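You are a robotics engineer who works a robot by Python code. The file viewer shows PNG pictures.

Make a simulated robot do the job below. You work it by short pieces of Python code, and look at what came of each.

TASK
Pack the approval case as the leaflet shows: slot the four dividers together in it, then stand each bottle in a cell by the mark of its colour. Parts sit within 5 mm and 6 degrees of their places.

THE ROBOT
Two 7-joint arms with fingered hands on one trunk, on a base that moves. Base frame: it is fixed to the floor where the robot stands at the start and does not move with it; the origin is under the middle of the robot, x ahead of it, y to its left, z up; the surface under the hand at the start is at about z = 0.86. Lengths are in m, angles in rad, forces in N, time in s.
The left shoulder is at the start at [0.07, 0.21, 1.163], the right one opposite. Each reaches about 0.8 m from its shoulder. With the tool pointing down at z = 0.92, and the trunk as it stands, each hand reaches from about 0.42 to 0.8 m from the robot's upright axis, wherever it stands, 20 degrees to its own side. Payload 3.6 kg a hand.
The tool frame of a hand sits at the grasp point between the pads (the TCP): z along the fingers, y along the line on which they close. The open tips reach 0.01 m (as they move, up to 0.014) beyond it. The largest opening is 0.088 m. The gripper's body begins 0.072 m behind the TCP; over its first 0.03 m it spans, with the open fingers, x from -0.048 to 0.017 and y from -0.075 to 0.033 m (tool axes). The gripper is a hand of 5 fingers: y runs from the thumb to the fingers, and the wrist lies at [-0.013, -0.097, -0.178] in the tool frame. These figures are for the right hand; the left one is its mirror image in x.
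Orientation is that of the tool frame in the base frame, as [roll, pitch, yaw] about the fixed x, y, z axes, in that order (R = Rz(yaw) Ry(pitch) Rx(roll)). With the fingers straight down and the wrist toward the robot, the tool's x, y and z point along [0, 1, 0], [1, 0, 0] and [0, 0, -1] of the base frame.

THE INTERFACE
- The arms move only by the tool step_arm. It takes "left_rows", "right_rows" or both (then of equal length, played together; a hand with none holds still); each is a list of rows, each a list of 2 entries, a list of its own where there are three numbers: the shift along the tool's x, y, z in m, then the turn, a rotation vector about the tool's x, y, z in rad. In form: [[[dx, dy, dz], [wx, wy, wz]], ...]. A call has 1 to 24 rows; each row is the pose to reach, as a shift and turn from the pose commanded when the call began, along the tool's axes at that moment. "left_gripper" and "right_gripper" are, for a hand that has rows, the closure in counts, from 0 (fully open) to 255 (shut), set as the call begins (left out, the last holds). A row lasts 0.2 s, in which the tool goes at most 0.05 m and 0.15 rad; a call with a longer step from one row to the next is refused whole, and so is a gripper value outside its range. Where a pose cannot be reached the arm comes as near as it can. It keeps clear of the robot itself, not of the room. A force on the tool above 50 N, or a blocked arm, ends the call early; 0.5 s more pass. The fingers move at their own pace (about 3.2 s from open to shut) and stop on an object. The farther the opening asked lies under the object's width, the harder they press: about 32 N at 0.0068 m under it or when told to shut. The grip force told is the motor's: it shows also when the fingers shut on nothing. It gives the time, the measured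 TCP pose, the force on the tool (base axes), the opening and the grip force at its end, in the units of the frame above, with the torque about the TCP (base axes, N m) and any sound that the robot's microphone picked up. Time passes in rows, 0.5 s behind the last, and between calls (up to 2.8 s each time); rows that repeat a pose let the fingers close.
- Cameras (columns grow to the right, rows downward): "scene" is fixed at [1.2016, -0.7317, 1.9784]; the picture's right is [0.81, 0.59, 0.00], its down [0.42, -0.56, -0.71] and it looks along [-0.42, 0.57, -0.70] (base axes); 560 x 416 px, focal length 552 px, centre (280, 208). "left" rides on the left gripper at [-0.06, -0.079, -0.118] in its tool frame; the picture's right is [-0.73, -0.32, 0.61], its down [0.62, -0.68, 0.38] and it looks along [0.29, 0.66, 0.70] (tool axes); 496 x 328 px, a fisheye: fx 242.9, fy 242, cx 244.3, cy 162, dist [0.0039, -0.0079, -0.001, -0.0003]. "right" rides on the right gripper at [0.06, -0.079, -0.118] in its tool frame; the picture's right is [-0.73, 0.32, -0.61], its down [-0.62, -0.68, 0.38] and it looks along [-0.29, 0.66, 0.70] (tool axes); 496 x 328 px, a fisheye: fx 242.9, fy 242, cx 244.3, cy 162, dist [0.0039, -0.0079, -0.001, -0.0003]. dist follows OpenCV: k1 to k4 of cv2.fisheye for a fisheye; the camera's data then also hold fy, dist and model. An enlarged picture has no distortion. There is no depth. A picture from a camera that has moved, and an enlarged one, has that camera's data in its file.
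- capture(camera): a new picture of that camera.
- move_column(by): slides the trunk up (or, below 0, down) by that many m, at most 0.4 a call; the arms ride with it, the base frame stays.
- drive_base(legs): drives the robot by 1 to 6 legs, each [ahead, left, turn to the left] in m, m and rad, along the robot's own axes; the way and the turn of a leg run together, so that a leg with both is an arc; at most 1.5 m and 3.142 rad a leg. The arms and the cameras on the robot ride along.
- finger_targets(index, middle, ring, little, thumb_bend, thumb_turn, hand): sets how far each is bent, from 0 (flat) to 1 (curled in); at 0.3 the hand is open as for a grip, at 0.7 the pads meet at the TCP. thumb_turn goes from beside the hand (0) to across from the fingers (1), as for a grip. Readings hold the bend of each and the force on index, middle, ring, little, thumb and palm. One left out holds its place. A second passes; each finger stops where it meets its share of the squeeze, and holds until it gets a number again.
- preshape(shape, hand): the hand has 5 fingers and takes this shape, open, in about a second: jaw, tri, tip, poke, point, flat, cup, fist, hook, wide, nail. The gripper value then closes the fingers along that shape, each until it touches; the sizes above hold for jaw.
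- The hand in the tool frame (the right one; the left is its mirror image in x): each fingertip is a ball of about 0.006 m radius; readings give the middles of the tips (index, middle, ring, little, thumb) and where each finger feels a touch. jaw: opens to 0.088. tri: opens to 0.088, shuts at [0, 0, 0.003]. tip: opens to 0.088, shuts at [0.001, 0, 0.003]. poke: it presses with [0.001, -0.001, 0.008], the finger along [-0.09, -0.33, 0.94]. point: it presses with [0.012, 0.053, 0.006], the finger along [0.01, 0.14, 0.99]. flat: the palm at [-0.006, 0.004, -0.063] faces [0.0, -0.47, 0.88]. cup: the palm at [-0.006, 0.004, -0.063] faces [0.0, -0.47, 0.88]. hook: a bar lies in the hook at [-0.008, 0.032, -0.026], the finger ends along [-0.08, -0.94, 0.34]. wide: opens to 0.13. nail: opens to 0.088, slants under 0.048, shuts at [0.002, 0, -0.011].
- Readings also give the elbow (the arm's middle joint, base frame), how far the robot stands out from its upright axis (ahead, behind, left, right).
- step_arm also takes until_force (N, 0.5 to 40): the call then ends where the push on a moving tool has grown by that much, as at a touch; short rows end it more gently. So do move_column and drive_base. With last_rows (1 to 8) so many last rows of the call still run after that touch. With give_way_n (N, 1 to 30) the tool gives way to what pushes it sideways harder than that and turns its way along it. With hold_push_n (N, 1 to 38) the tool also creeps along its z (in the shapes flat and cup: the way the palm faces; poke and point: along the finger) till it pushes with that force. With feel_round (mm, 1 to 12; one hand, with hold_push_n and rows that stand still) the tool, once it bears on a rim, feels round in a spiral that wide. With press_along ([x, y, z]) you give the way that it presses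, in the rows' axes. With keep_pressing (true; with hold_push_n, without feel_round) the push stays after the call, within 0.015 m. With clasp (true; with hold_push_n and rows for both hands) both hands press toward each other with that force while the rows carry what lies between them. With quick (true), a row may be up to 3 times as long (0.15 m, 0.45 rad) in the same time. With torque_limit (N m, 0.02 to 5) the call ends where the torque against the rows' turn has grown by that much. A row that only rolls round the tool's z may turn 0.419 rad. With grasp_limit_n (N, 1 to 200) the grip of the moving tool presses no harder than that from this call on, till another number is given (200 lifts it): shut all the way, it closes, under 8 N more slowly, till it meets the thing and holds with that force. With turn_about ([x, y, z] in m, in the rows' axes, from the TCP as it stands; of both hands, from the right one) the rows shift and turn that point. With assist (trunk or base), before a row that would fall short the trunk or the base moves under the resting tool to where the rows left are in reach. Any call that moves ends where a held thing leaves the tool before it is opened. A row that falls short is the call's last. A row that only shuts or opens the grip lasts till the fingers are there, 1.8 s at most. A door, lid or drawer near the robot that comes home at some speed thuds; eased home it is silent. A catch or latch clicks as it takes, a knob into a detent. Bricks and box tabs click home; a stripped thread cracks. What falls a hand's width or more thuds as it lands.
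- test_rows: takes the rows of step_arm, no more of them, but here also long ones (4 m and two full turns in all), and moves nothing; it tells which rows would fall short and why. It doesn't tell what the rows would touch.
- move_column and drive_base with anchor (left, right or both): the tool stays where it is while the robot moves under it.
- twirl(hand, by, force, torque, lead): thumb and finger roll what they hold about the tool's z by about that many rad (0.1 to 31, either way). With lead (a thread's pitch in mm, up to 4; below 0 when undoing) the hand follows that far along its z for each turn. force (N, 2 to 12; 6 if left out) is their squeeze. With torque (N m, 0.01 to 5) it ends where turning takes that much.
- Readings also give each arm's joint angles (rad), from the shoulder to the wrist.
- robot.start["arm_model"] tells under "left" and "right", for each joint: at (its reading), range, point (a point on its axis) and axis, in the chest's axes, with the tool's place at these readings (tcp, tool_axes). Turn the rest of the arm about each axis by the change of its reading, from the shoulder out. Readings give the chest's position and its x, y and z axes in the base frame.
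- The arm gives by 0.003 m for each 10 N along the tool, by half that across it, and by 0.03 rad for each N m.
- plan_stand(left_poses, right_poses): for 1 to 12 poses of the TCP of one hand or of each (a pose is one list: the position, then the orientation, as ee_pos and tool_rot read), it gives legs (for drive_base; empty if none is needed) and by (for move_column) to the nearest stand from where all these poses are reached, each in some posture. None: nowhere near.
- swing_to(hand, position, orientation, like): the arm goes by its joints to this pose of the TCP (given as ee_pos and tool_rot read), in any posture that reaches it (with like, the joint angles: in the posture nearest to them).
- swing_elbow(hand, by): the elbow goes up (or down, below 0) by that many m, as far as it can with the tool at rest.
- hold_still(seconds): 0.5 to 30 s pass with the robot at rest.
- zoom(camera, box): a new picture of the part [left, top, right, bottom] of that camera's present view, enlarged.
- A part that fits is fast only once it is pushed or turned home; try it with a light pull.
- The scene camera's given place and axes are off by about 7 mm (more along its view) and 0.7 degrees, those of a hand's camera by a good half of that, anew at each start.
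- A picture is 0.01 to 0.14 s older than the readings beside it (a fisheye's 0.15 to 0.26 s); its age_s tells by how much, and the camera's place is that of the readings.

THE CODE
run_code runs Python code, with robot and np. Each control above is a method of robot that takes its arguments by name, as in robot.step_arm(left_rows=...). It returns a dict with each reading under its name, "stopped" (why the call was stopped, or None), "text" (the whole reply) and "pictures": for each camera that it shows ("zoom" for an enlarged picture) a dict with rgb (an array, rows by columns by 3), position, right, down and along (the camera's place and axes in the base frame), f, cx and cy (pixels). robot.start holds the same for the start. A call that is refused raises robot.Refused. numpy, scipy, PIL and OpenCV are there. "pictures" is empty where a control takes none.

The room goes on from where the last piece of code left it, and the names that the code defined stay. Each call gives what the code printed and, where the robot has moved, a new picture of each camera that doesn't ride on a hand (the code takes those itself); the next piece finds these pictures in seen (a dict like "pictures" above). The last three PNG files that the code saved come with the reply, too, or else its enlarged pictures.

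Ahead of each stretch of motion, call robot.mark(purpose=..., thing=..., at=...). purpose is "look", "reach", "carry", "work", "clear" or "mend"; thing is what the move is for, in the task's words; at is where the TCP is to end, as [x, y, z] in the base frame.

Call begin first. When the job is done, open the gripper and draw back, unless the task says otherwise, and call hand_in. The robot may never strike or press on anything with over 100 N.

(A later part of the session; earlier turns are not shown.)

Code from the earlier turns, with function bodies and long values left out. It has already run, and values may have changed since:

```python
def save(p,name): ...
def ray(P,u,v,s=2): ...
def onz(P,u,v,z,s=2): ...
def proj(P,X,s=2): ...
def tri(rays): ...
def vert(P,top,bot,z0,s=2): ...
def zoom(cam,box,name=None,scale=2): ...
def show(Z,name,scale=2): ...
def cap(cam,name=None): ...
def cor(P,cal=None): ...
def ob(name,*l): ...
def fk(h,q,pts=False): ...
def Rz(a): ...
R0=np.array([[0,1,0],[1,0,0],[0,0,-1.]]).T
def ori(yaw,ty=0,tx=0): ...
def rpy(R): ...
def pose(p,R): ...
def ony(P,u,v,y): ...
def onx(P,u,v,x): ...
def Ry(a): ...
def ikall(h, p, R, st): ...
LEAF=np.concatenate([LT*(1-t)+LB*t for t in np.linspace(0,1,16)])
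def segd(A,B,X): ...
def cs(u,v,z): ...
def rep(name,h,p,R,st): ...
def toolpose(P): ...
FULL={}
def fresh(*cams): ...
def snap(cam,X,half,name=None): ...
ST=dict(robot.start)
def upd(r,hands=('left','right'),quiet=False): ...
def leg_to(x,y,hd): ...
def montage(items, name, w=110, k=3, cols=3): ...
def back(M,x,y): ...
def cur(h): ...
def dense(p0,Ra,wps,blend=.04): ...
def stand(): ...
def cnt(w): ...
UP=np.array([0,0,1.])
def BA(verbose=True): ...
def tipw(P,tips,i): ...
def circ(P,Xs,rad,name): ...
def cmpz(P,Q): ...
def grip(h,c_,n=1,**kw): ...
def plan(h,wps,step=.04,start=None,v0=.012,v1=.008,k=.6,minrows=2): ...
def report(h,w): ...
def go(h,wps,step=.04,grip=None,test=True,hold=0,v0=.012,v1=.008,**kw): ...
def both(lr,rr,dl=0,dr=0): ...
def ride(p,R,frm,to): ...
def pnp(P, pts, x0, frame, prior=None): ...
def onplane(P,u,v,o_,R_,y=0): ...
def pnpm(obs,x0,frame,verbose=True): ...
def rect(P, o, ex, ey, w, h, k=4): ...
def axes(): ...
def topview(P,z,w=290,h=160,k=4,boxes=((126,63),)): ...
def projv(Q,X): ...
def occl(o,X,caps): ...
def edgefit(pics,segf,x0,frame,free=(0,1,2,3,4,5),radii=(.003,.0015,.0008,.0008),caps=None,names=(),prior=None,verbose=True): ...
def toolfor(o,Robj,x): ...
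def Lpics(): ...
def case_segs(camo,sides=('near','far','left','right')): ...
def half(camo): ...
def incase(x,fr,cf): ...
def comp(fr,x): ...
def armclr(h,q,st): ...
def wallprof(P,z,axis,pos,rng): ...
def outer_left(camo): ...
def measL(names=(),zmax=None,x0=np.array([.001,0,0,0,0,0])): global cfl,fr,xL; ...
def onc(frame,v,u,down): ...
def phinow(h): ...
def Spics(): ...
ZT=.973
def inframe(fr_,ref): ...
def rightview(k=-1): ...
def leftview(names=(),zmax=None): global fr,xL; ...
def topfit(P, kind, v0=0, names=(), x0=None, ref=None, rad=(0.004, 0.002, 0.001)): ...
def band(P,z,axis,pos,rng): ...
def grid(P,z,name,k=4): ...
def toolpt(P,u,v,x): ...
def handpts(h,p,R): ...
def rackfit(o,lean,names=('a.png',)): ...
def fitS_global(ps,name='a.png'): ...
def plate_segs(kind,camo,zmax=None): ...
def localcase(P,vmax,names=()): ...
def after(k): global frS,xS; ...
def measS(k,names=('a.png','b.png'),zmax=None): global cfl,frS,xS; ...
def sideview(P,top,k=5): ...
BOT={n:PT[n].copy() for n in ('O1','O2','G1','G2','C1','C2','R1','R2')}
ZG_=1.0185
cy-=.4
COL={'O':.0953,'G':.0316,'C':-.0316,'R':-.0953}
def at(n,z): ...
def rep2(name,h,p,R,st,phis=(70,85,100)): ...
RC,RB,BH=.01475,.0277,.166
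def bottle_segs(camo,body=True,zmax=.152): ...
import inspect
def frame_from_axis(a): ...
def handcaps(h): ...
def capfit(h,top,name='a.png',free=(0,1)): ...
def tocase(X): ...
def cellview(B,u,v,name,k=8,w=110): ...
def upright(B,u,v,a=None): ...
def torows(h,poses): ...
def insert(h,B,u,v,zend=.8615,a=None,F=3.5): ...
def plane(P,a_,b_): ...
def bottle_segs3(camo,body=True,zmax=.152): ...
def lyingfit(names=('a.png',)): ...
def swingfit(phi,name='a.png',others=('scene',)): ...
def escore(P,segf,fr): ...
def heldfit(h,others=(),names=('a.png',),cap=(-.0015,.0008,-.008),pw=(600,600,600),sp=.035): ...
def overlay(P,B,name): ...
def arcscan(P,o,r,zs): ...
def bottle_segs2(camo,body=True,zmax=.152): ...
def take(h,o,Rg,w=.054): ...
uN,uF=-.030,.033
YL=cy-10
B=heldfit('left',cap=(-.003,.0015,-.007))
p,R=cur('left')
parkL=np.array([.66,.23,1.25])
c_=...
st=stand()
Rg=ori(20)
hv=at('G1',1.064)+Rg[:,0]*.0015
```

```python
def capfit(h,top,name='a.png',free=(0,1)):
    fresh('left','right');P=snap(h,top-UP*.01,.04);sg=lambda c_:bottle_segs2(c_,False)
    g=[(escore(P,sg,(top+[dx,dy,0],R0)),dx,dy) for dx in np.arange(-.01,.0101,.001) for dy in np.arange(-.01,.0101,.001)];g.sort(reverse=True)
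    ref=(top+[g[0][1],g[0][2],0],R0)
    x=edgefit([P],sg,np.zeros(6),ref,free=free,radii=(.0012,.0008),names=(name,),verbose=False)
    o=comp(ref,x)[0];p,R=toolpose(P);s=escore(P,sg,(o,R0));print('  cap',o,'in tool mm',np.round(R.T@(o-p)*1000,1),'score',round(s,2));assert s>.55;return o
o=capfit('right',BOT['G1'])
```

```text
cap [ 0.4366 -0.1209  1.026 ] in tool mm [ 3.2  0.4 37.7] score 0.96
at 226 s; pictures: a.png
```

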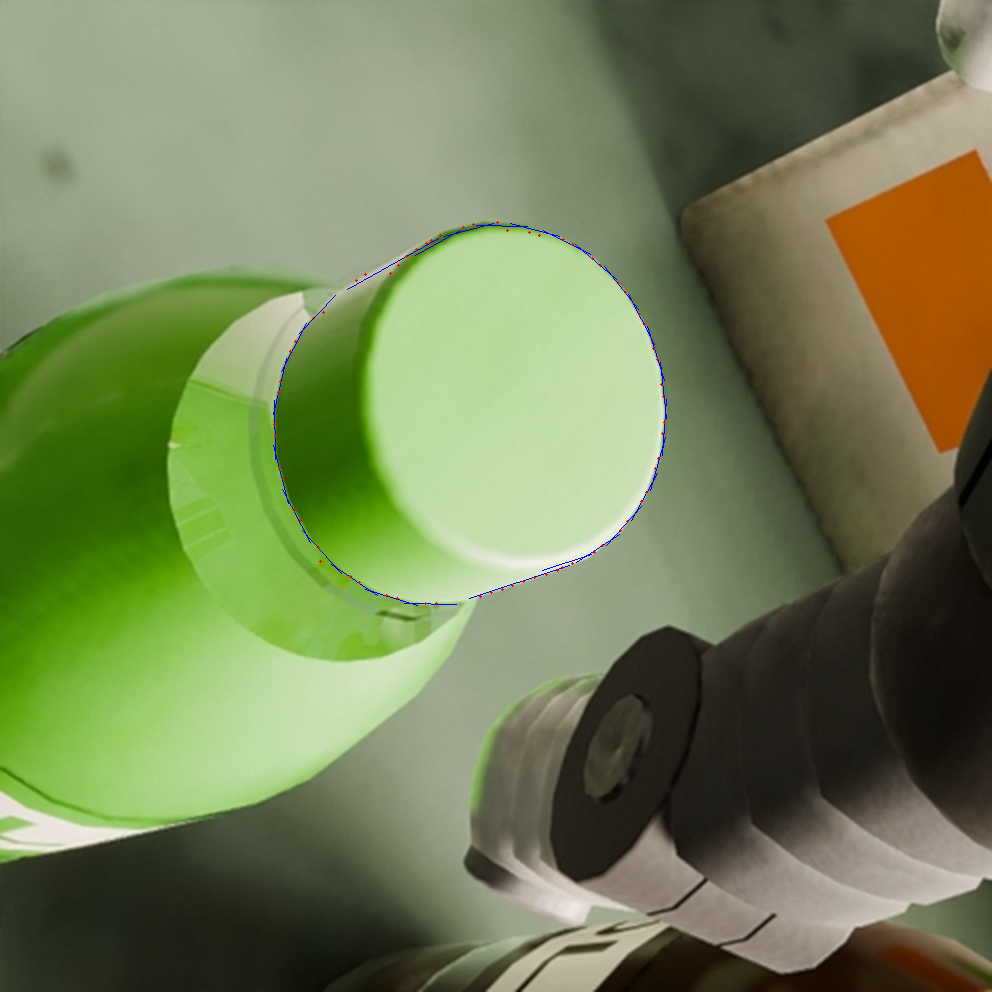

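```python
take('right',o,Rg)
B=heldfit('right',names=('b.png',))
OB={'G2':cs(uF,.031,1.029),'O1':cs(uN,.0944,1.029),'O2':cs(uF,.0944,1.029),**{n:at(n,1.026) for n in ('C1','R1','R2','C2')}}
prof=lambda d:np.interp(d,[0,.02,.035,.055,.075,.166],[.017,.017,.020,.026,.028,.028])
def pathclr(h,wps,skip=()):
    p0,Ra=cur(h);D=dense(p0,Ra,wps)[:,:3];out={}
    for n,t in OB.items():
        if n in skip: continue
        zf=D[:,2]-.16;dxy=np.linalg.norm(D[:,:2]-t[:2],axis=1);lat=dxy-.028-prof(np.maximum(t[2]-zf,0));ver=zf-t[2]
        out[n]=round(float(np.min(np.where(ver>0,np.hypot(np.maximum(lat,0),ver),lat))),3)
    C=np.array([tocase(q) for q in D]);lat=np.hypot(np.maximum(abs(C[:,0])-.067,0),np.maximum(abs(C[:,1])-.13,0))-.028;ver=D[:,2]-.16-ZT
    out['case']=round(float(np.min(np.where(ver>0,np.hypot(np.maximum(lat,0),ver),lat))),3)
    out['leaf']=round(float(min(np.linalg.norm((D-UP*dz)[:,None]-LEAF[None],axis=2).min() for dz in (-.05,0,.04,.08,.12,.16))-.028),3)
    return out
vG=.031;Rp=ori(cy-10,0,-1.4);cell=cs(uN,vG,0);p,R=cur('right');off=Rp@np.array([-.0015,.001,0])
W=[(p+[.003,-.002,.085],ori(15),.05),(cs(-.10,.055,1.185),ori(cy-2,0,-1.4),.05),(cell-off+UP*1.149,Rp)]
print(pathclr('right',W))
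```

```text
t 227.2 stopped: None base [0.024, 0.0191, -0.167] chest [0.0244, 0.0201, 1.3656]
  extra {"right joints allow a turn about the tool's z of": [0.524, -0.698]}
  right [0.437, -0.1209, 1.0178] [3.138, 0.001, 1.922] F [-0.2, -0.4, 1.3] M [0.01, -0.01, 0.01] w 0.054 g 0.2 ff [0.1, 0.1, 0.0, 0.1, 0.1, 0.0] elb [0.2559, -0.4248, 1.2965] q [1.33, 0.744, -1.911, 2.138, 0.476, -0.969, 1.278]
   right at [ 0.4374 -0.1196  1.0191] err mm [ 1.4 -0.1  0.6] deg [ 0.02 -0.3   0.1 ]
  cap [ 0.4375 -0.1229  1.026 ] in tool mm [-3.1 -1.  -6.9] score 0.79
t 229.1 stopped: None base [0.024, 0.0191, -0.167] chest [0.0244, 0.0201, 1.3656]
  extra {'left_mean force': [0.26, 0.13, 0.15], 'right_mean force': [0.2, 0.28, 0.16], 'right_touch': [[0.0031, 0.0115, 0.0029], [-0.009, 0.0134, 0.004], [-0.0191, 0.0072, 0.0003], None, [-0.0008, -0.0129, 0.0024]], "right joints allow a turn about the tool's z of": [0.524, -0.698]}
  right [0.4372, -0.1218, 1.0182] [3.138, 0.001, 1.922] F [-0.4, -0.2, -0.4] M [0.02, -0.04, 0.01] w 0.0182 g 23.8 ff [9.4, 8.3, 0.4, 0.1, 17.8, 0.0] elb [0.2538, -0.4286, 1.2979] q [1.328, 0.747, -1.911, 2.138, 0.473, -0.967, 1.276]
[[0.0052, 0.0152, 0.0026], [-0.0094, 0.0178, 0.0044], [-0.0224, 0.0105, 0.0005], [-0.0363, 0.0113, -0.0092], [0.001, -0.0165, 0.0019]]
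  scores [0.88, 0.88, 0.88, 0.88, 0.72, 0.72, 0.52, 0.5, 0.44]
fit mm [-3.1 -1.7  0.1] deg [0.03 0.37 0.  ] n [177] med res 0.1
  top [-215.5  119.7 1026.1] foot [-215.2  121.   860.1] tilt u,v deg [0.1  0.46] cap in tool [-4.6 -0.9 -7.9]
{'G2': 0.014, 'O1': 0.012, 'O2': 0.039, 'C1': 0.019, 'R1': 0.078, 'R2': 0.139, 'C2': 0.221, 'case': 0.016, 'leaf': 0.068}
at 229 s; pictures: scene, a.png, b.png
```

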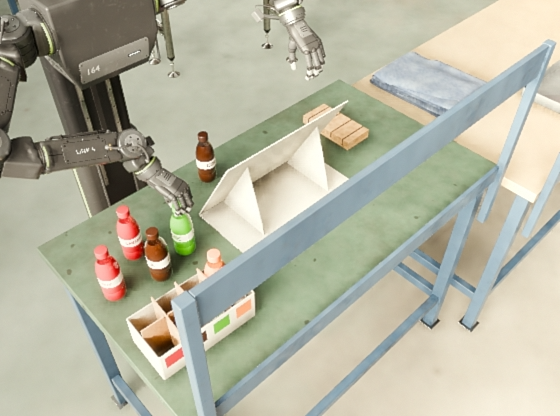

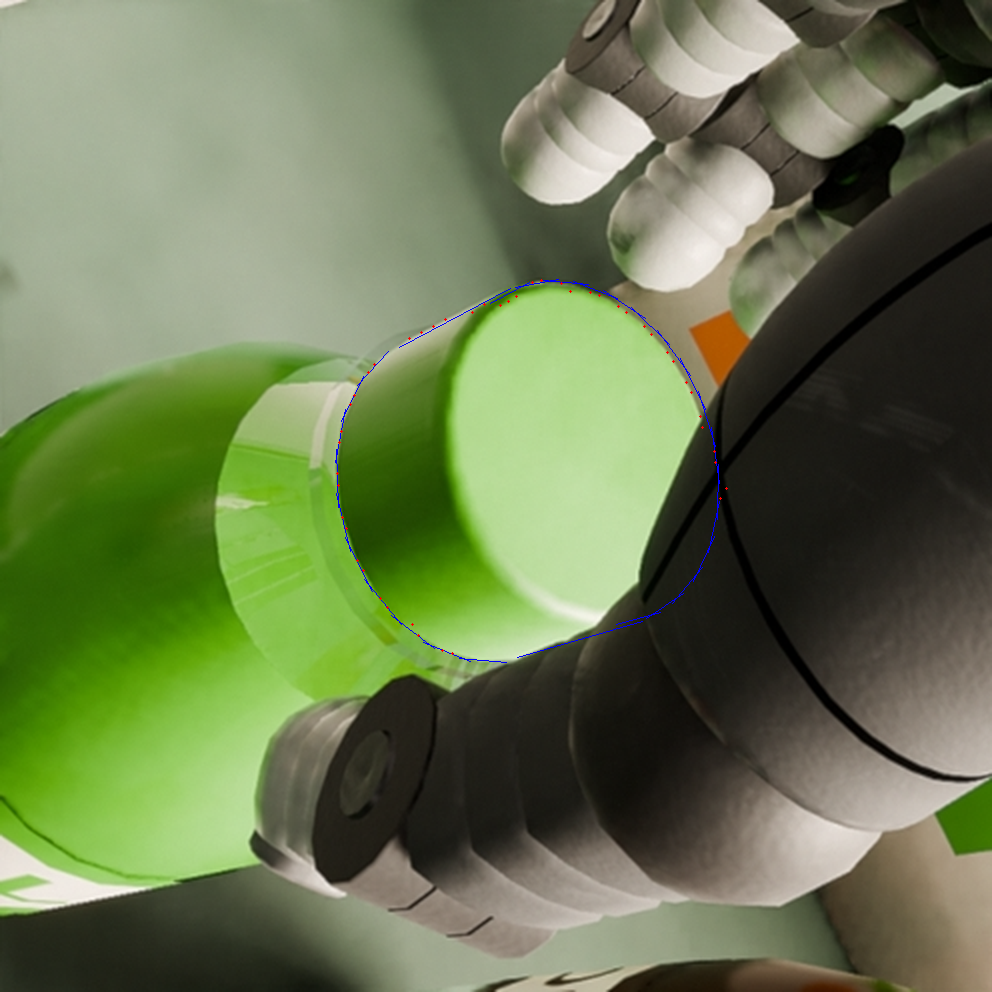

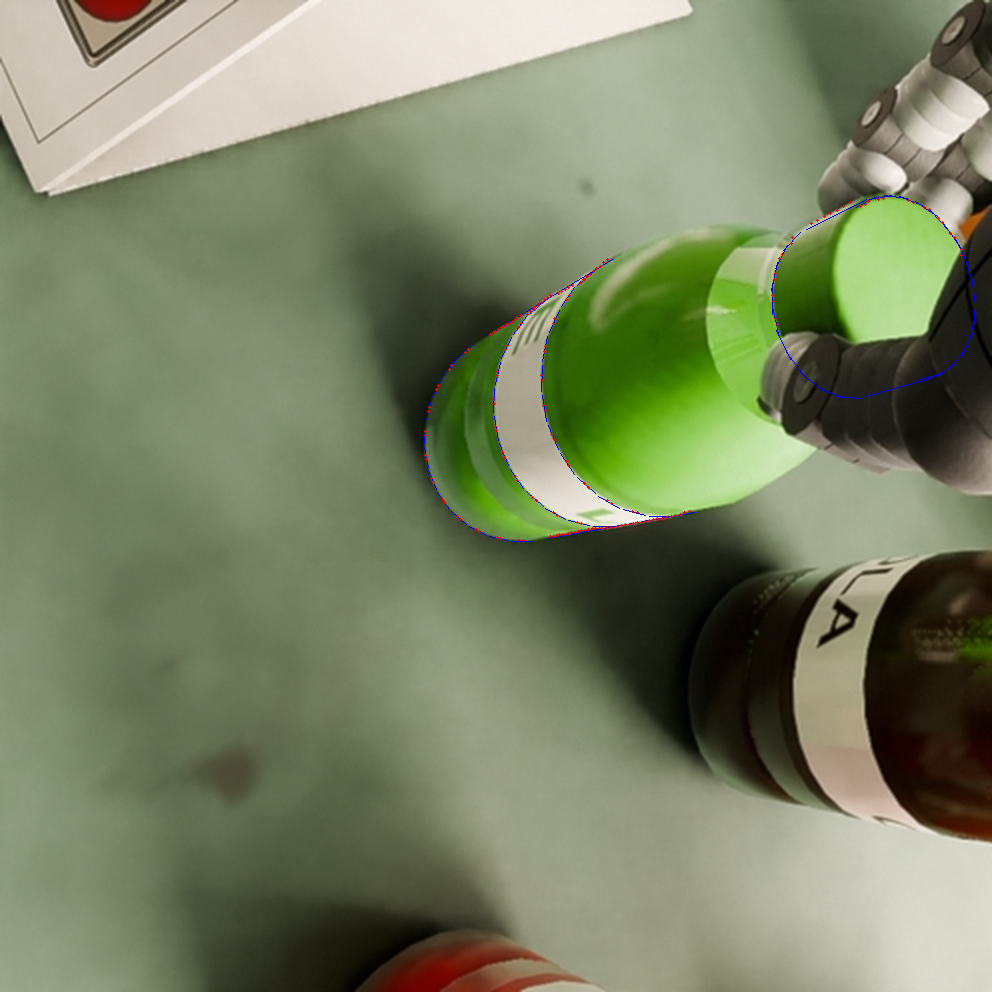

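```python
off=Rp@np.array([-.0035,.0005,0])
W=[(p+[.008,0,.15],ori(12),.06),(cs(-.06,.033,1.205),Rp,.04),(cell-off+UP*1.15,Rp)]
c_=pathclr('right',W);print(c_);assert c_['C1']>.028
robot.mark(purpose='carry',thing='green bottle',at=[float(cell[0]),float(cell[1]),1.021])
go('right',W,step=.03,v0=.008,v1=.005,hold=1)
B=heldfit('right',cap=(-.003,.0005,-.008));cellview(B,uN,vG,'b.png')
```

```text
{'G2': 0.014, 'O1': 0.011, 'O2': 0.038, 'C1': 0.027, 'R1': 0.078, 'R2': 0.141, 'C2': 0.221, 'case': 0.017, 'leaf': 0.067}
Traceback (most recent call last):
  File "code115", line 3, in <module>
    c_=pathclr('right',W);print(c_);assert c_['C1']>.028
                                           ^^^^^^^^^^^^^
AssertionError
at 229 s; pictures: none, as the robot has not moved
```

```python
W=[(p+[.012,0,.175],ori(12),.06),(cs(-.05,.030,1.207),Rp,.035),(cell-off+UP*1.15,Rp)]
c_=pathclr('right',W);print(c_);assert c_['C1']>.028
robot.mark(purpose='carry',thing='green bottle',at=[float(cell[0]),float(cell[1]),1.021])
go('right',W,step=.03,v0=.008,v1=.005,hold=1)
B=heldfit('right',cap=(-.003,.0005,-.008));cellview(B,uN,vG,'b.png')
```

```text
{'G2': 0.014, 'O1': 0.011, 'O2': 0.038, 'C1': 0.032, 'R1': 0.078, 'R2': 0.145, 'C2': 0.221, 'case': 0.017, 'leaf': 0.067}
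t 233.1 stopped: None base [0.024, 0.0191, -0.167] chest [0.0246, 0.0182, 1.3668]
  extra {'right_touch': [[0.0046, 0.0091, 0.0044], [-0.0107, 0.016, 0.0052], [-0.0213, 0.0056, 0.004], None, [-0.0012, -0.011, 0.0022]], "right joints allow a turn about the tool's z of": [1.222, -1.92]}
  right [0.6039, -0.2493, 1.1504] [3.123, 0.0, 1.187] F [-0.1, -0.7, -3.1] M [0.02, -0.02, 0.03] w 0.0107 g 31.9 ff [35.6, 19.8, 27.5, 0.0, 25.8, 0.0] elb [0.2832, -0.4047, 1.3915] q [1.691, 0.661, -1.857, 1.651, 0.974, -1.162, 1.403]
   right at [ 0.6035 -0.2507  1.1506] err mm [ 1.4 -3.7  0.6] deg [ 0.11  0.2  -0.17]
  scores [0.88, 0.88, 0.77, 0.72, 0.71, 0.62, 0.62, 0.61, 0.55]
fit mm [-4.   2.5  1.3] deg [4.48 1.73 0.  ] n [155] med res 0.1
  top [ -26.2   23.8 1157.3] foot [-34.7  30.6 991.7] tilt u,v deg [-2.94  2.32] cap in tool [-7.   3.  -6.7]
at 233 s; pictures: scene, a.png, b.png
```

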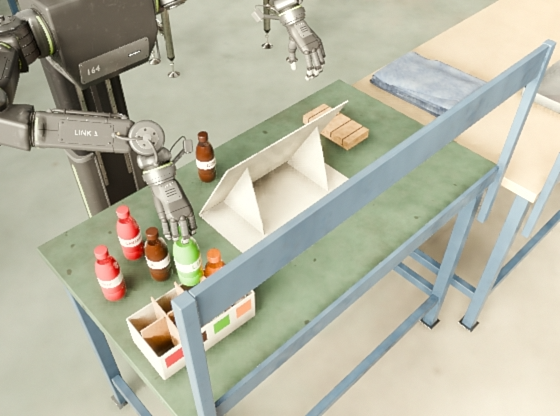

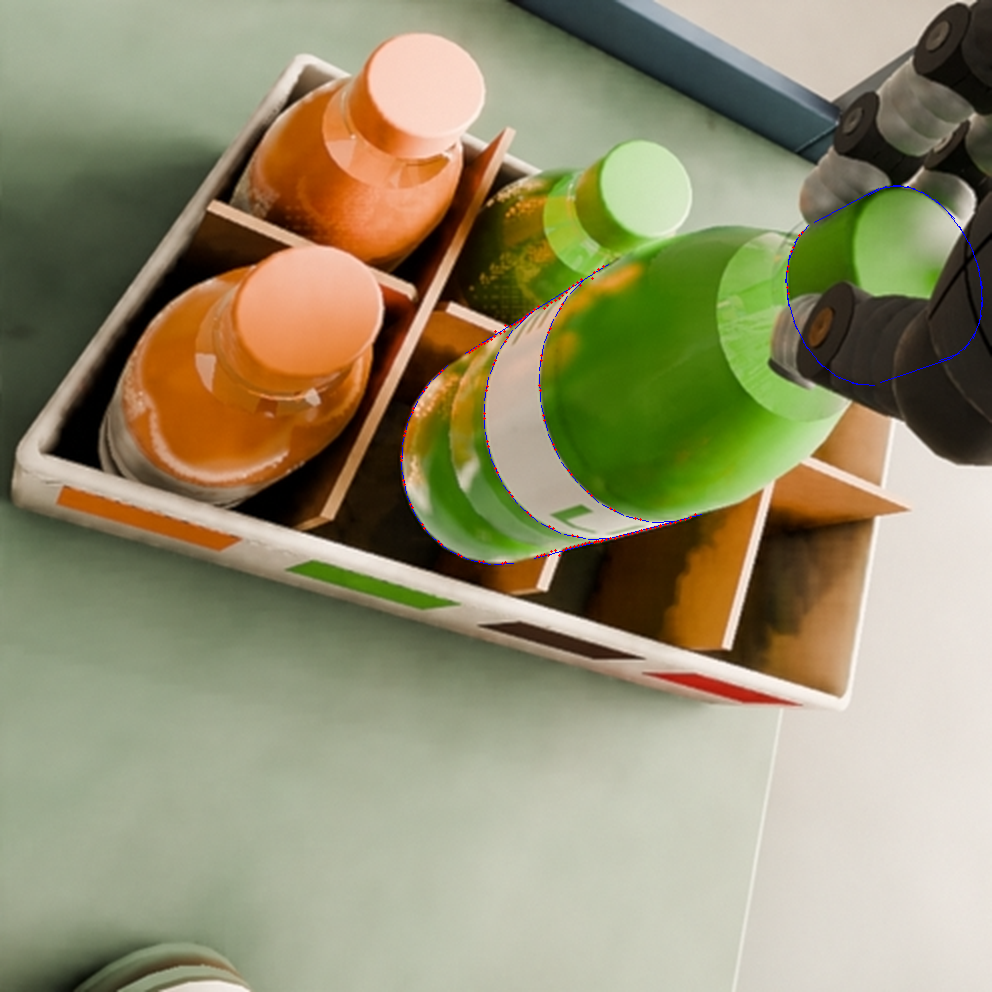

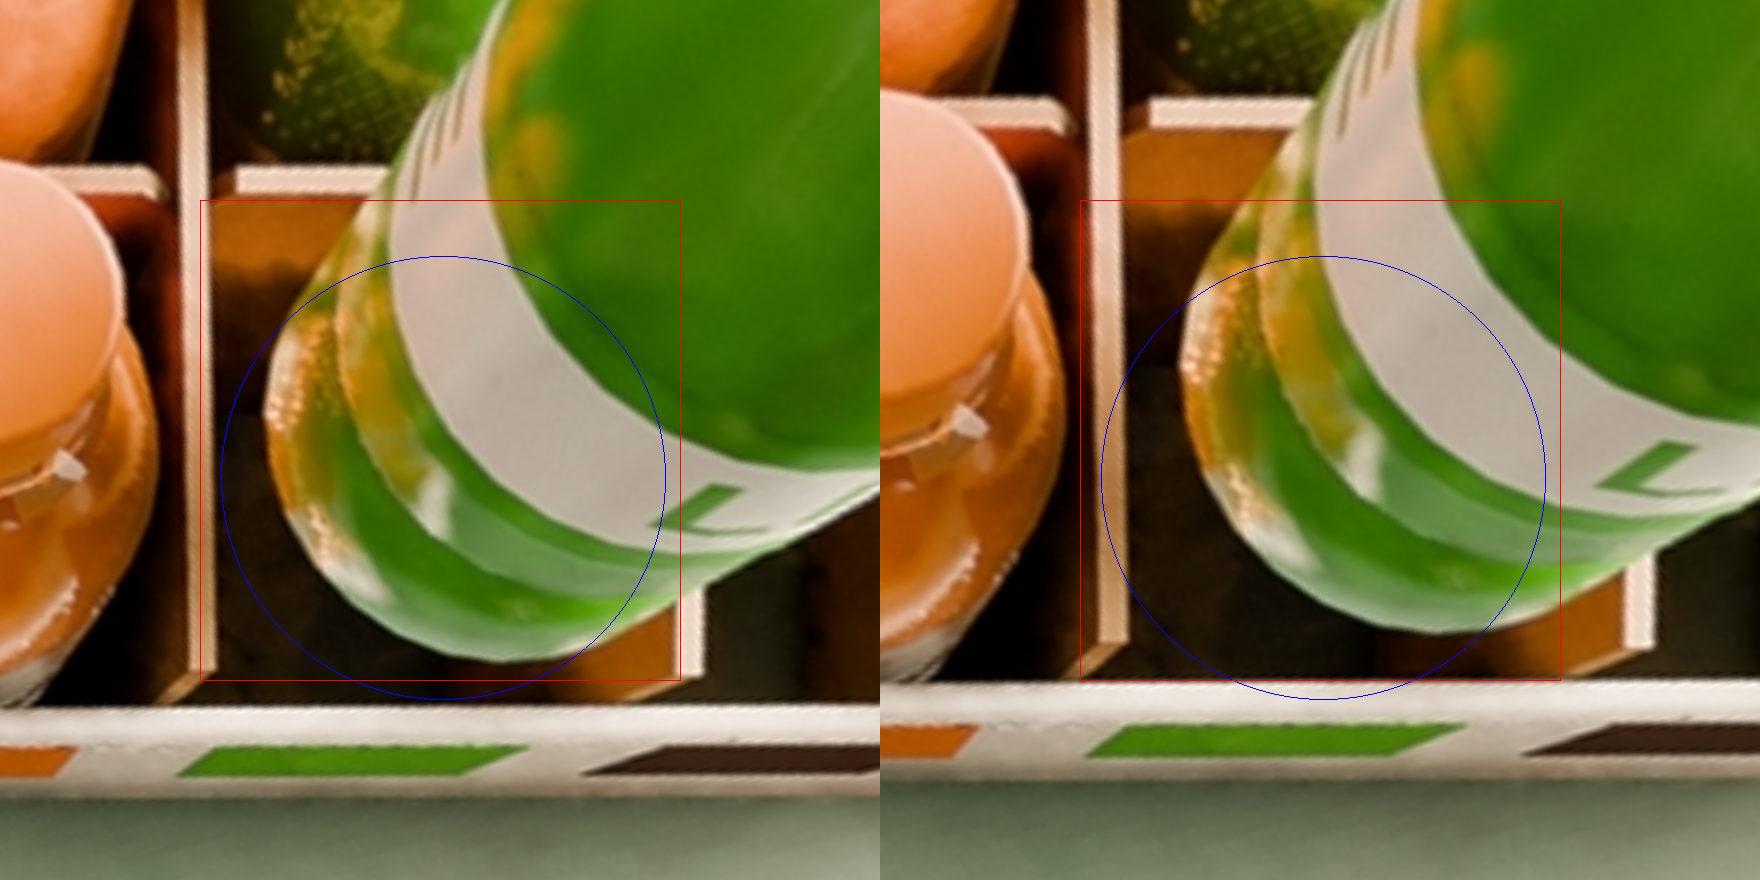

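```python
print(ST['right_fingertips'])
f,Rn=upright(B,-.0298,.0303)
go('right',[(f(.981),Rn)],step=.008,v0=.005,v1=.004,hold=1);print(ST['right_fingertips'])
_old=heldfit
def heldfit(h,others=(),names=('a.png',),cap=(-.002,.0008,-.008),pw=(500,500,500),sp=.03,r0=(.025,.01)):
    fresh('left','right');p,R=toolpose(FULL[h]);m=np.array([1 if h=='right' else -1,1,1])
    P=snap(h,p-UP*.1,.09);PP=[P]+[snap(c_,p-UP*.08,.1) for c_ in others];p,R=toolpose(P);ref=(p+R@(m*cap),R);sg=lambda c_:bottle_segs2(c_,True);res=[]
    for rx in (-sp,0,sp):
        for ry in (-sp,0,sp):
            x=edgefit(PP,sg,np.array([0,0,0,r0[0]+rx,r0[1]+ry,0]),ref,free=(0,1,2,3,4),radii=(.003,.002,.001),prior=lambda x:x[:3]*np.array(pw),verbose=False)
            res.append((sum(escore(q,sg,comp(ref,x)) for q in PP),x))
    res.sort(key=lambda t:-t[0]);print('  scores',[round(t[0],2) for t in res])
    x=edgefit(PP,sg,res[0][1],ref,free=(0,1,2,3,4),radii=(.0012,.0008),names=names,prior=lambda x:x[:3]*np.array(pw))
    o,Rb=comp(ref,x);a=Rb[:,2];foot=o+a*BH
    print('  top',np.round(tocase(o)*1000,1),'foot',np.round(tocase(foot)*1000,1),'tilt u,v deg',np.round(np.degrees([a@axes()[0],a@axes()[1]]),2),'cap in tool',np.round(R.T@(o-p)*1000,1))
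    return dict(P=P,o=o,a=a,foot=foot,p=p,R=R,score=res[0][0])
B=heldfit('right',cap=(-.007,.003,-.007),r0=(.078,.03));cellview(B,uN,vG,'b.png')
```

```text
[[0.0071, 0.0103, 0.0027], [-0.0121, 0.0188, 0.0052], [-0.0239, 0.0061, 0.0007], [-0.0356, 0.0072, -0.0106], [0.0015, -0.0143, 0.0022]]
t 234.5 stopped: None base [0.024, 0.0191, -0.167] chest [0.0244, 0.0183, 1.3672]
  extra {'right_touch': [[0.0041, 0.008, 0.004], [-0.0118, 0.0146, 0.0035], [-0.022, 0.0068, 0.0024], None, [-0.0008, -0.0113, 0.0013]], "right joints allow a turn about the tool's z of": [1.222, -2.094]}
  right [0.5992, -0.2417, 1.1374] [3.067, 0.033, 1.185] F [-0.8, 0.1, -2.3] M [0.04, 0.02, 0.01] w 0.0107 g 32.0 ff [28.5, 15.9, 20.1, 0.0, 28.9, 0.0] elb [0.2893, -0.402, 1.3869] q [1.684, 0.639, -1.902, 1.698, 0.873, -1.185, 1.501]
   right at [ 0.6    -0.2415  1.14  ] err mm [-1.6  2.5  0.1] deg [-0.1   0.07  0.05]
[[0.006, 0.0099, 0.0026], [-0.0118, 0.0186, 0.0043], [-0.0234, 0.0071, 0.0006], [-0.0356, 0.0072, -0.0106], [0.0008, -0.0147, 0.0025]]
  scores [0.89, 0.88, 0.88, 0.88, 0.88, 0.88, 0.61, 0.6, 0.59]
fit mm [-0.9 -1.3  0.5] deg [3.72 0.75 0.  ] n [155] med res 0.09
  top [ -33.3   31.7 1146.9] foot [-31.8  28.2 980.9] tilt u,v deg [ 0.53 -1.22] cap in tool [-7.9  1.7 -6.5]
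at 234 s; pictures: scene, a.png, b.png
```

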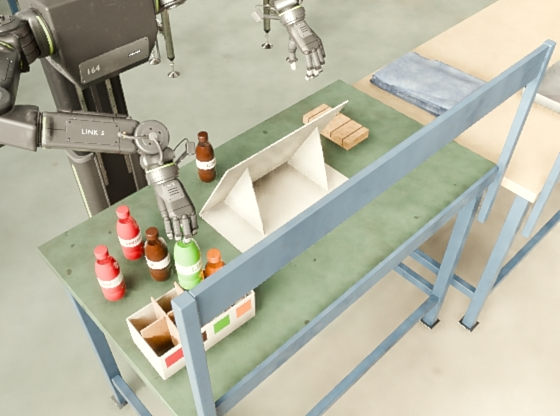

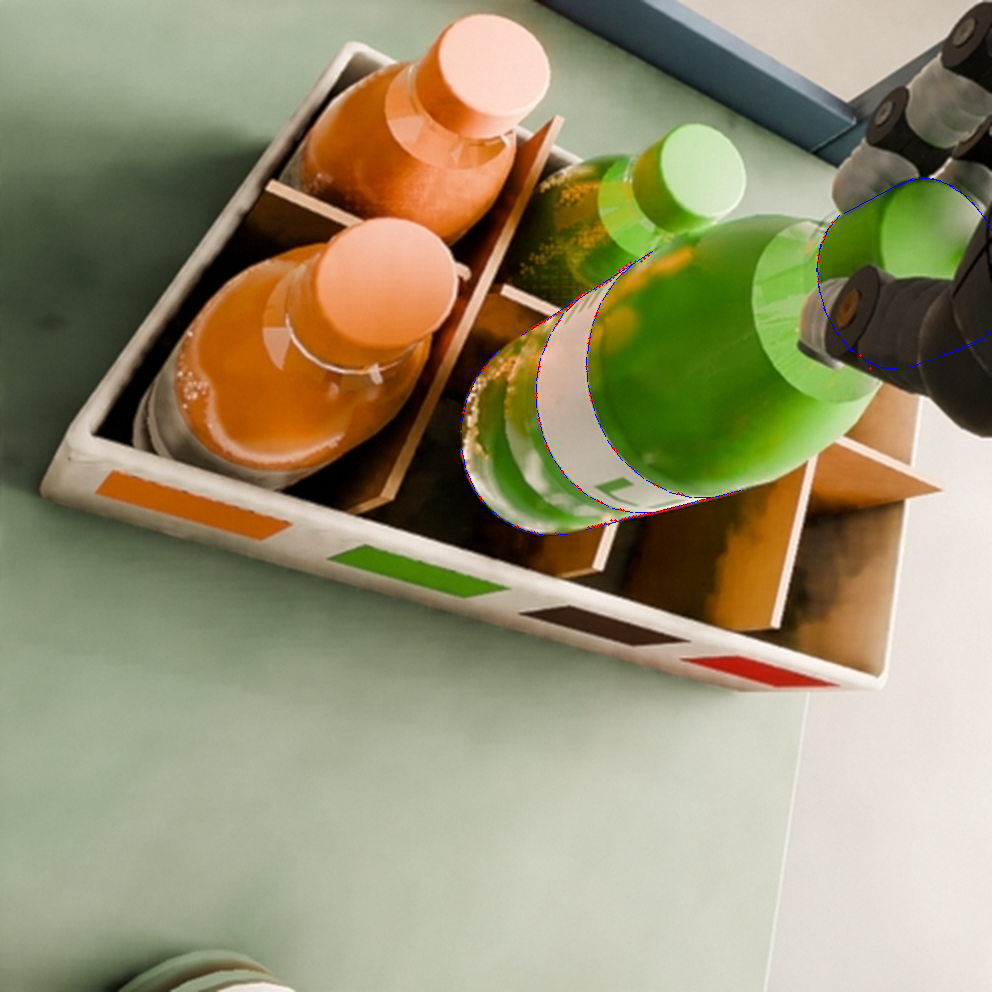

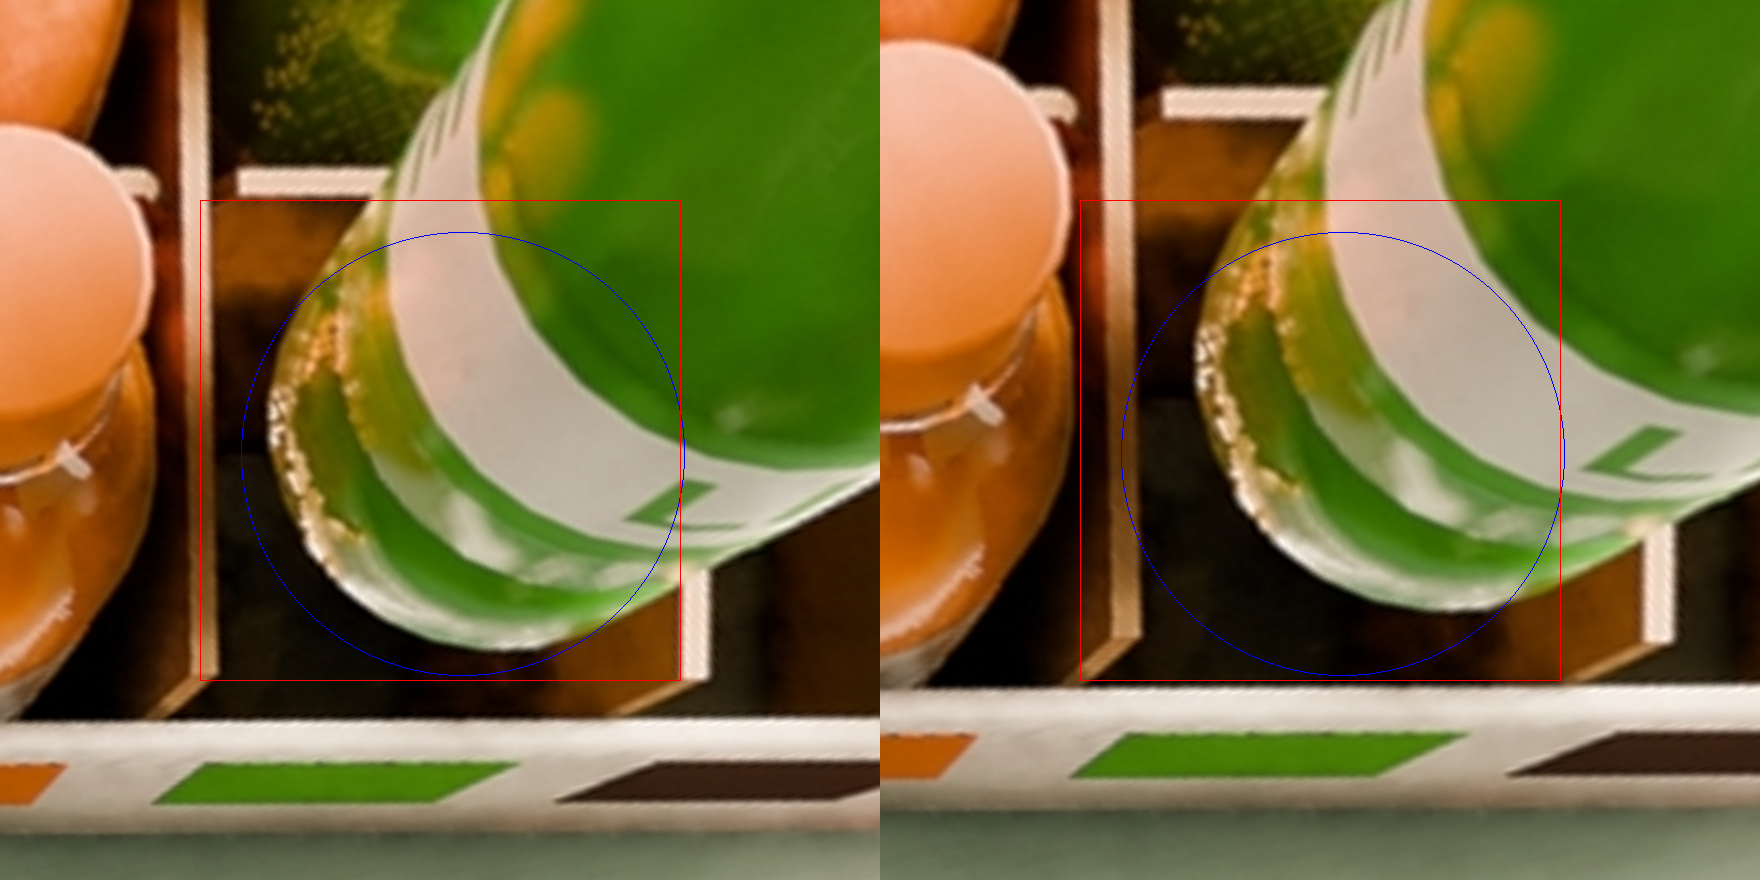

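```python
a_=B['a']*.6-UP*.4;a_/=np.linalg.norm(a_)
r=insert('right',B,-.0302,.0299,zend=.862,a=a_)
fresh('scene','left','right');p,R=cur('right');snap('right',p-UP*.04,.1,'a.png');snap('left',p-UP*.03,.12,'b.png');snap('scene',cs(0,0,.98),.15,'c.png')
```

```text
t 240.9 stopped: stopped in row 17 (right hand): the force on the tool changed by as much as was asked; the commanded pose now lies on the row's line, as far along as the tool got base [0.024, 0.0191, -0.167] chest [0.025, 0.0181, 1.3646]
  extra {'right_touch': [[0.0052, 0.0074, 0.0033], [-0.009, 0.0141, 0.0039], [-0.0203, 0.0058, 0.0027], None, [0.0005, -0.0126, 0.0034]], "right joints allow a turn about the tool's z of": [1.396, -0.698], 'stopped in row 17 (right hand)': "the force on the tool changed by as much as was asked; the commanded pose now lies on the row's line, as far along as the tool got"}
  right [0.6025, -0.2431, 1.0229] [3.071, 0.022, 1.186] F [-0.1, 0.0, -2.4] M [0.04, 0.02, -0.01] w 0.0102 g 32.3 ff [22.1, 16.1, 19.1, 0.1, 29.4, 0.0] elb [0.2982, -0.3855, 1.3283] q [1.473, 0.564, -1.976, 1.538, 0.675, -1.026, 1.632]
   right at [ 0.6026 -0.2422  1.0235] err mm [0.3 0.1 2.2] deg [-0.04 -0.02  0.08]
at 241 s; pictures: scene, a.png, b.png, c.png
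```

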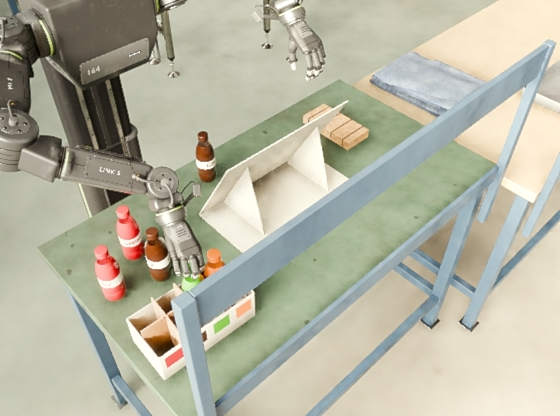

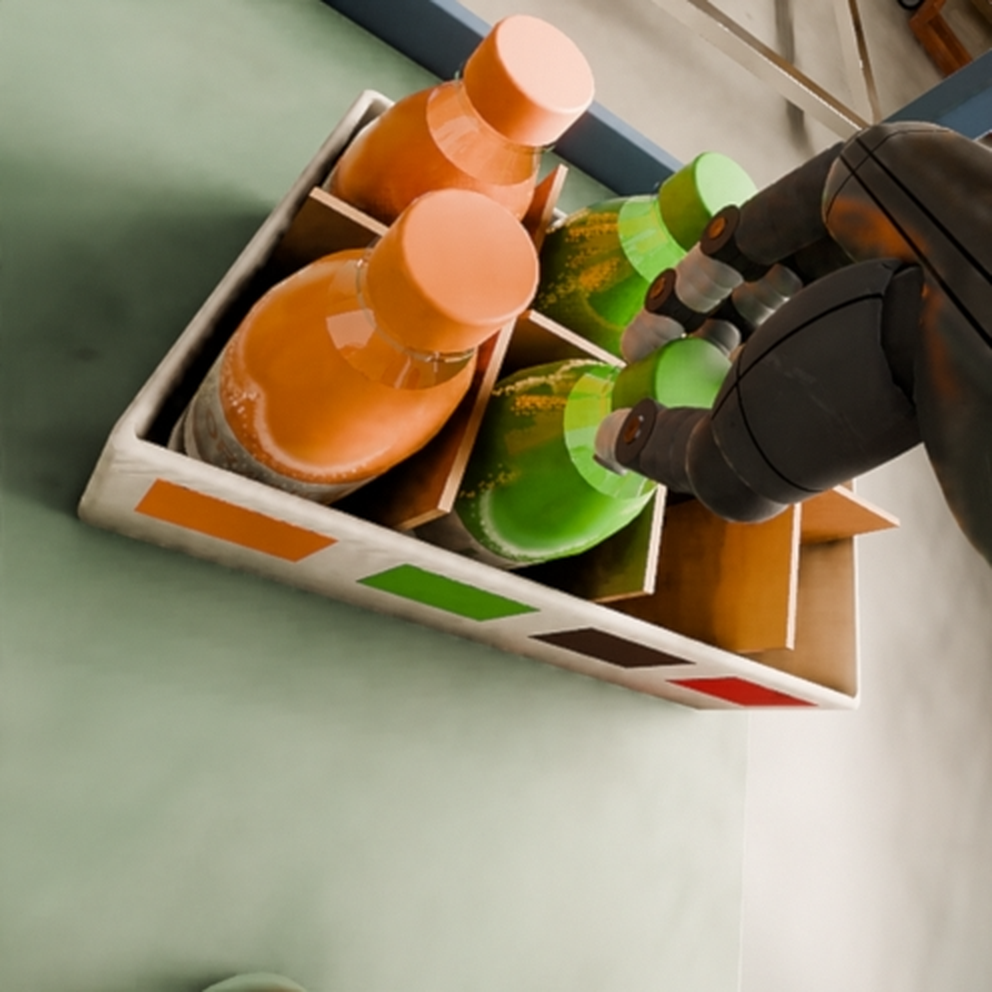

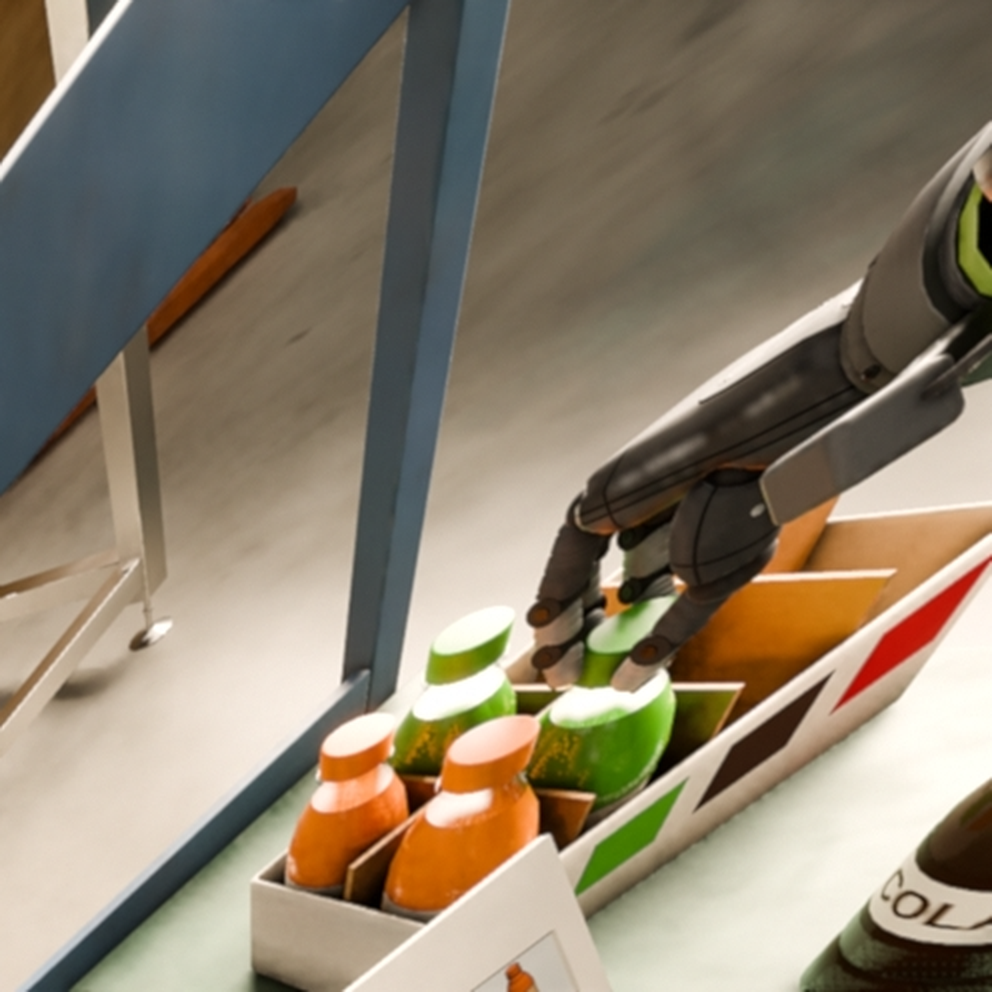

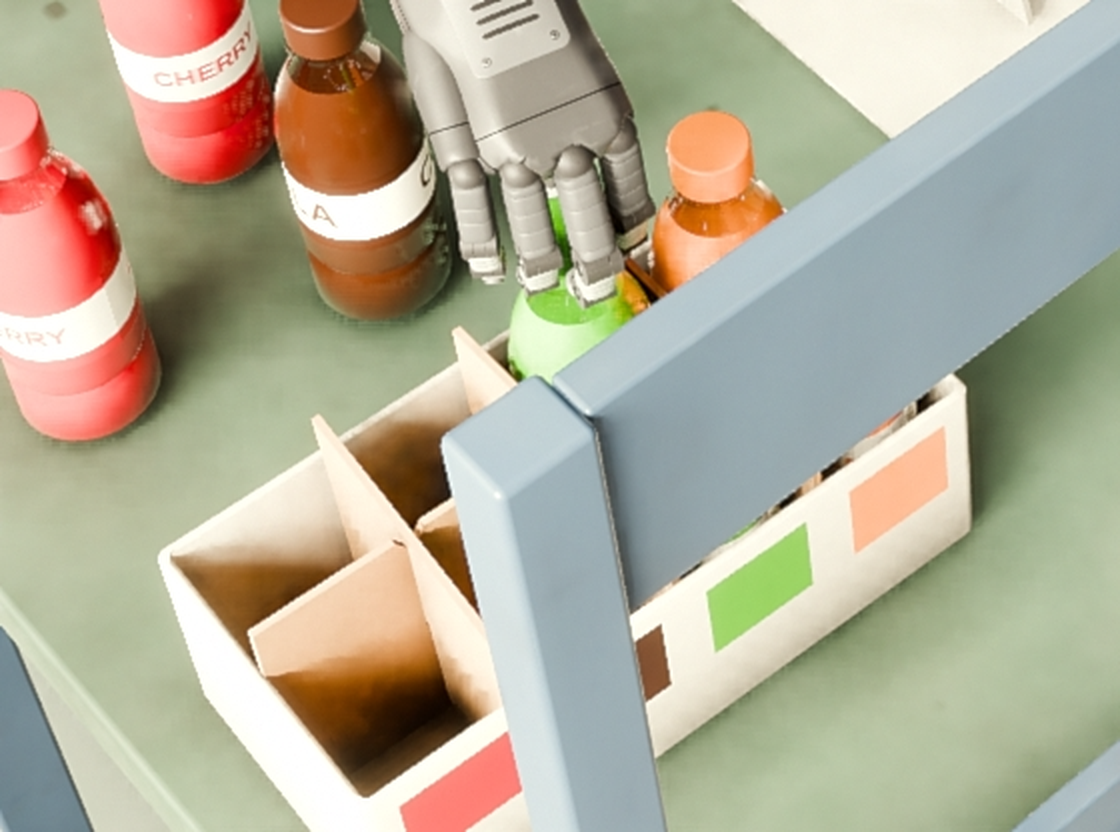

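```python
def release(h,w=.04,dz=.001):
    r=upd(robot.step_arm(**{h+'_rows':[[[0,0,dz],[0,0,0]]]*5,h+'_gripper':cnt(w)}),hands=(h,));print(r[h+'_fingertips'],r.get(h+'_touch'))
    assert r[h+'_width']>.034 and max(r[h+'_finger forces'])<1
p,R=cur('right');OB['G1']=cs(uN,.03,1.029)
robot.mark(purpose='clear',thing='green bottle',at=list(map(float,p+UP*.05)))
release('right')
robot.mark(purpose='reach',thing='cola bottle',at=list(map(float,at('C1',ZG_))))
Rg=ori(12);hv=at('C1',1.064)+[-.001,.002,0]+Rg[:,0]*.001
go('right',[(p+UP*.06,ori(cy-10),.022),(hv+[.04,0,.018],ori(5),.03),(hv,Rg)],step=.03,v0=.007,v1=.006,grip=cnt(.05))
o=capfit('right',BOT['C1']);show(FULL['right'],'b.png')
```

```text
t 242.5 stopped: None base [0.024, 0.0191, -0.167] chest [0.0248, 0.0178, 1.3641]
  extra {'left_mean force': [0.1, 0.25, -0.09], 'right_mean force': [0.12, -0.26, 0.2], "right joints allow a turn about the tool's z of": [1.396, -0.698]}
  right [0.6011, -0.2437, 1.0231] [3.07, 0.022, 1.186] F [0.0, 0.3, 0.3] M [0.01, -0.03, -0.02] w 0.0411 g 0.1 ff [0.1, 0.1, 0.0, 0.0, 0.0, 0.1] elb [0.302, -0.3866, 1.3251] q [1.471, 0.564, -1.976, 1.538, 0.672, -1.026, 1.635]
[[0.0053, 0.0258, 0.0034], [-0.008, 0.0264, 0.0037], [-0.0229, 0.0265, 0.0003], [-0.0361, 0.0282, -0.0101], [-0.0001, -0.0267, 0.0027]] None
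t 245.1 stopped: None base [0.024, 0.0191, -0.167] chest [0.023, 0.0184, 1.3643]
  extra {"right joints allow a turn about the tool's z of": [2.269, -0.524]}
  right [0.4514, -0.224, 1.0629] [-3.137, -0.005, 1.779] F [-0.1, -0.9, -0.3] M [-0.03, -0.01, 0.02] w 0.0498 g 0.0 ff [0.0, 0.0, 0.0, 0.1, 0.1, 0.0] elb [0.1984, -0.4759, 1.359] q [1.614, 1.007, -2.063, 2.176, 0.675, -0.831, 1.196]
   right at [ 0.4495 -0.2236  1.0643] err mm [-0.8 -0.7  0.3] deg [ 0.22  0.29 -0.06]
  cap [ 0.4471 -0.2224  1.026 ] in tool mm [ 1.5 -1.9 38.3] score 0.98
at 245 s; pictures: scene, a.png, b.png
```

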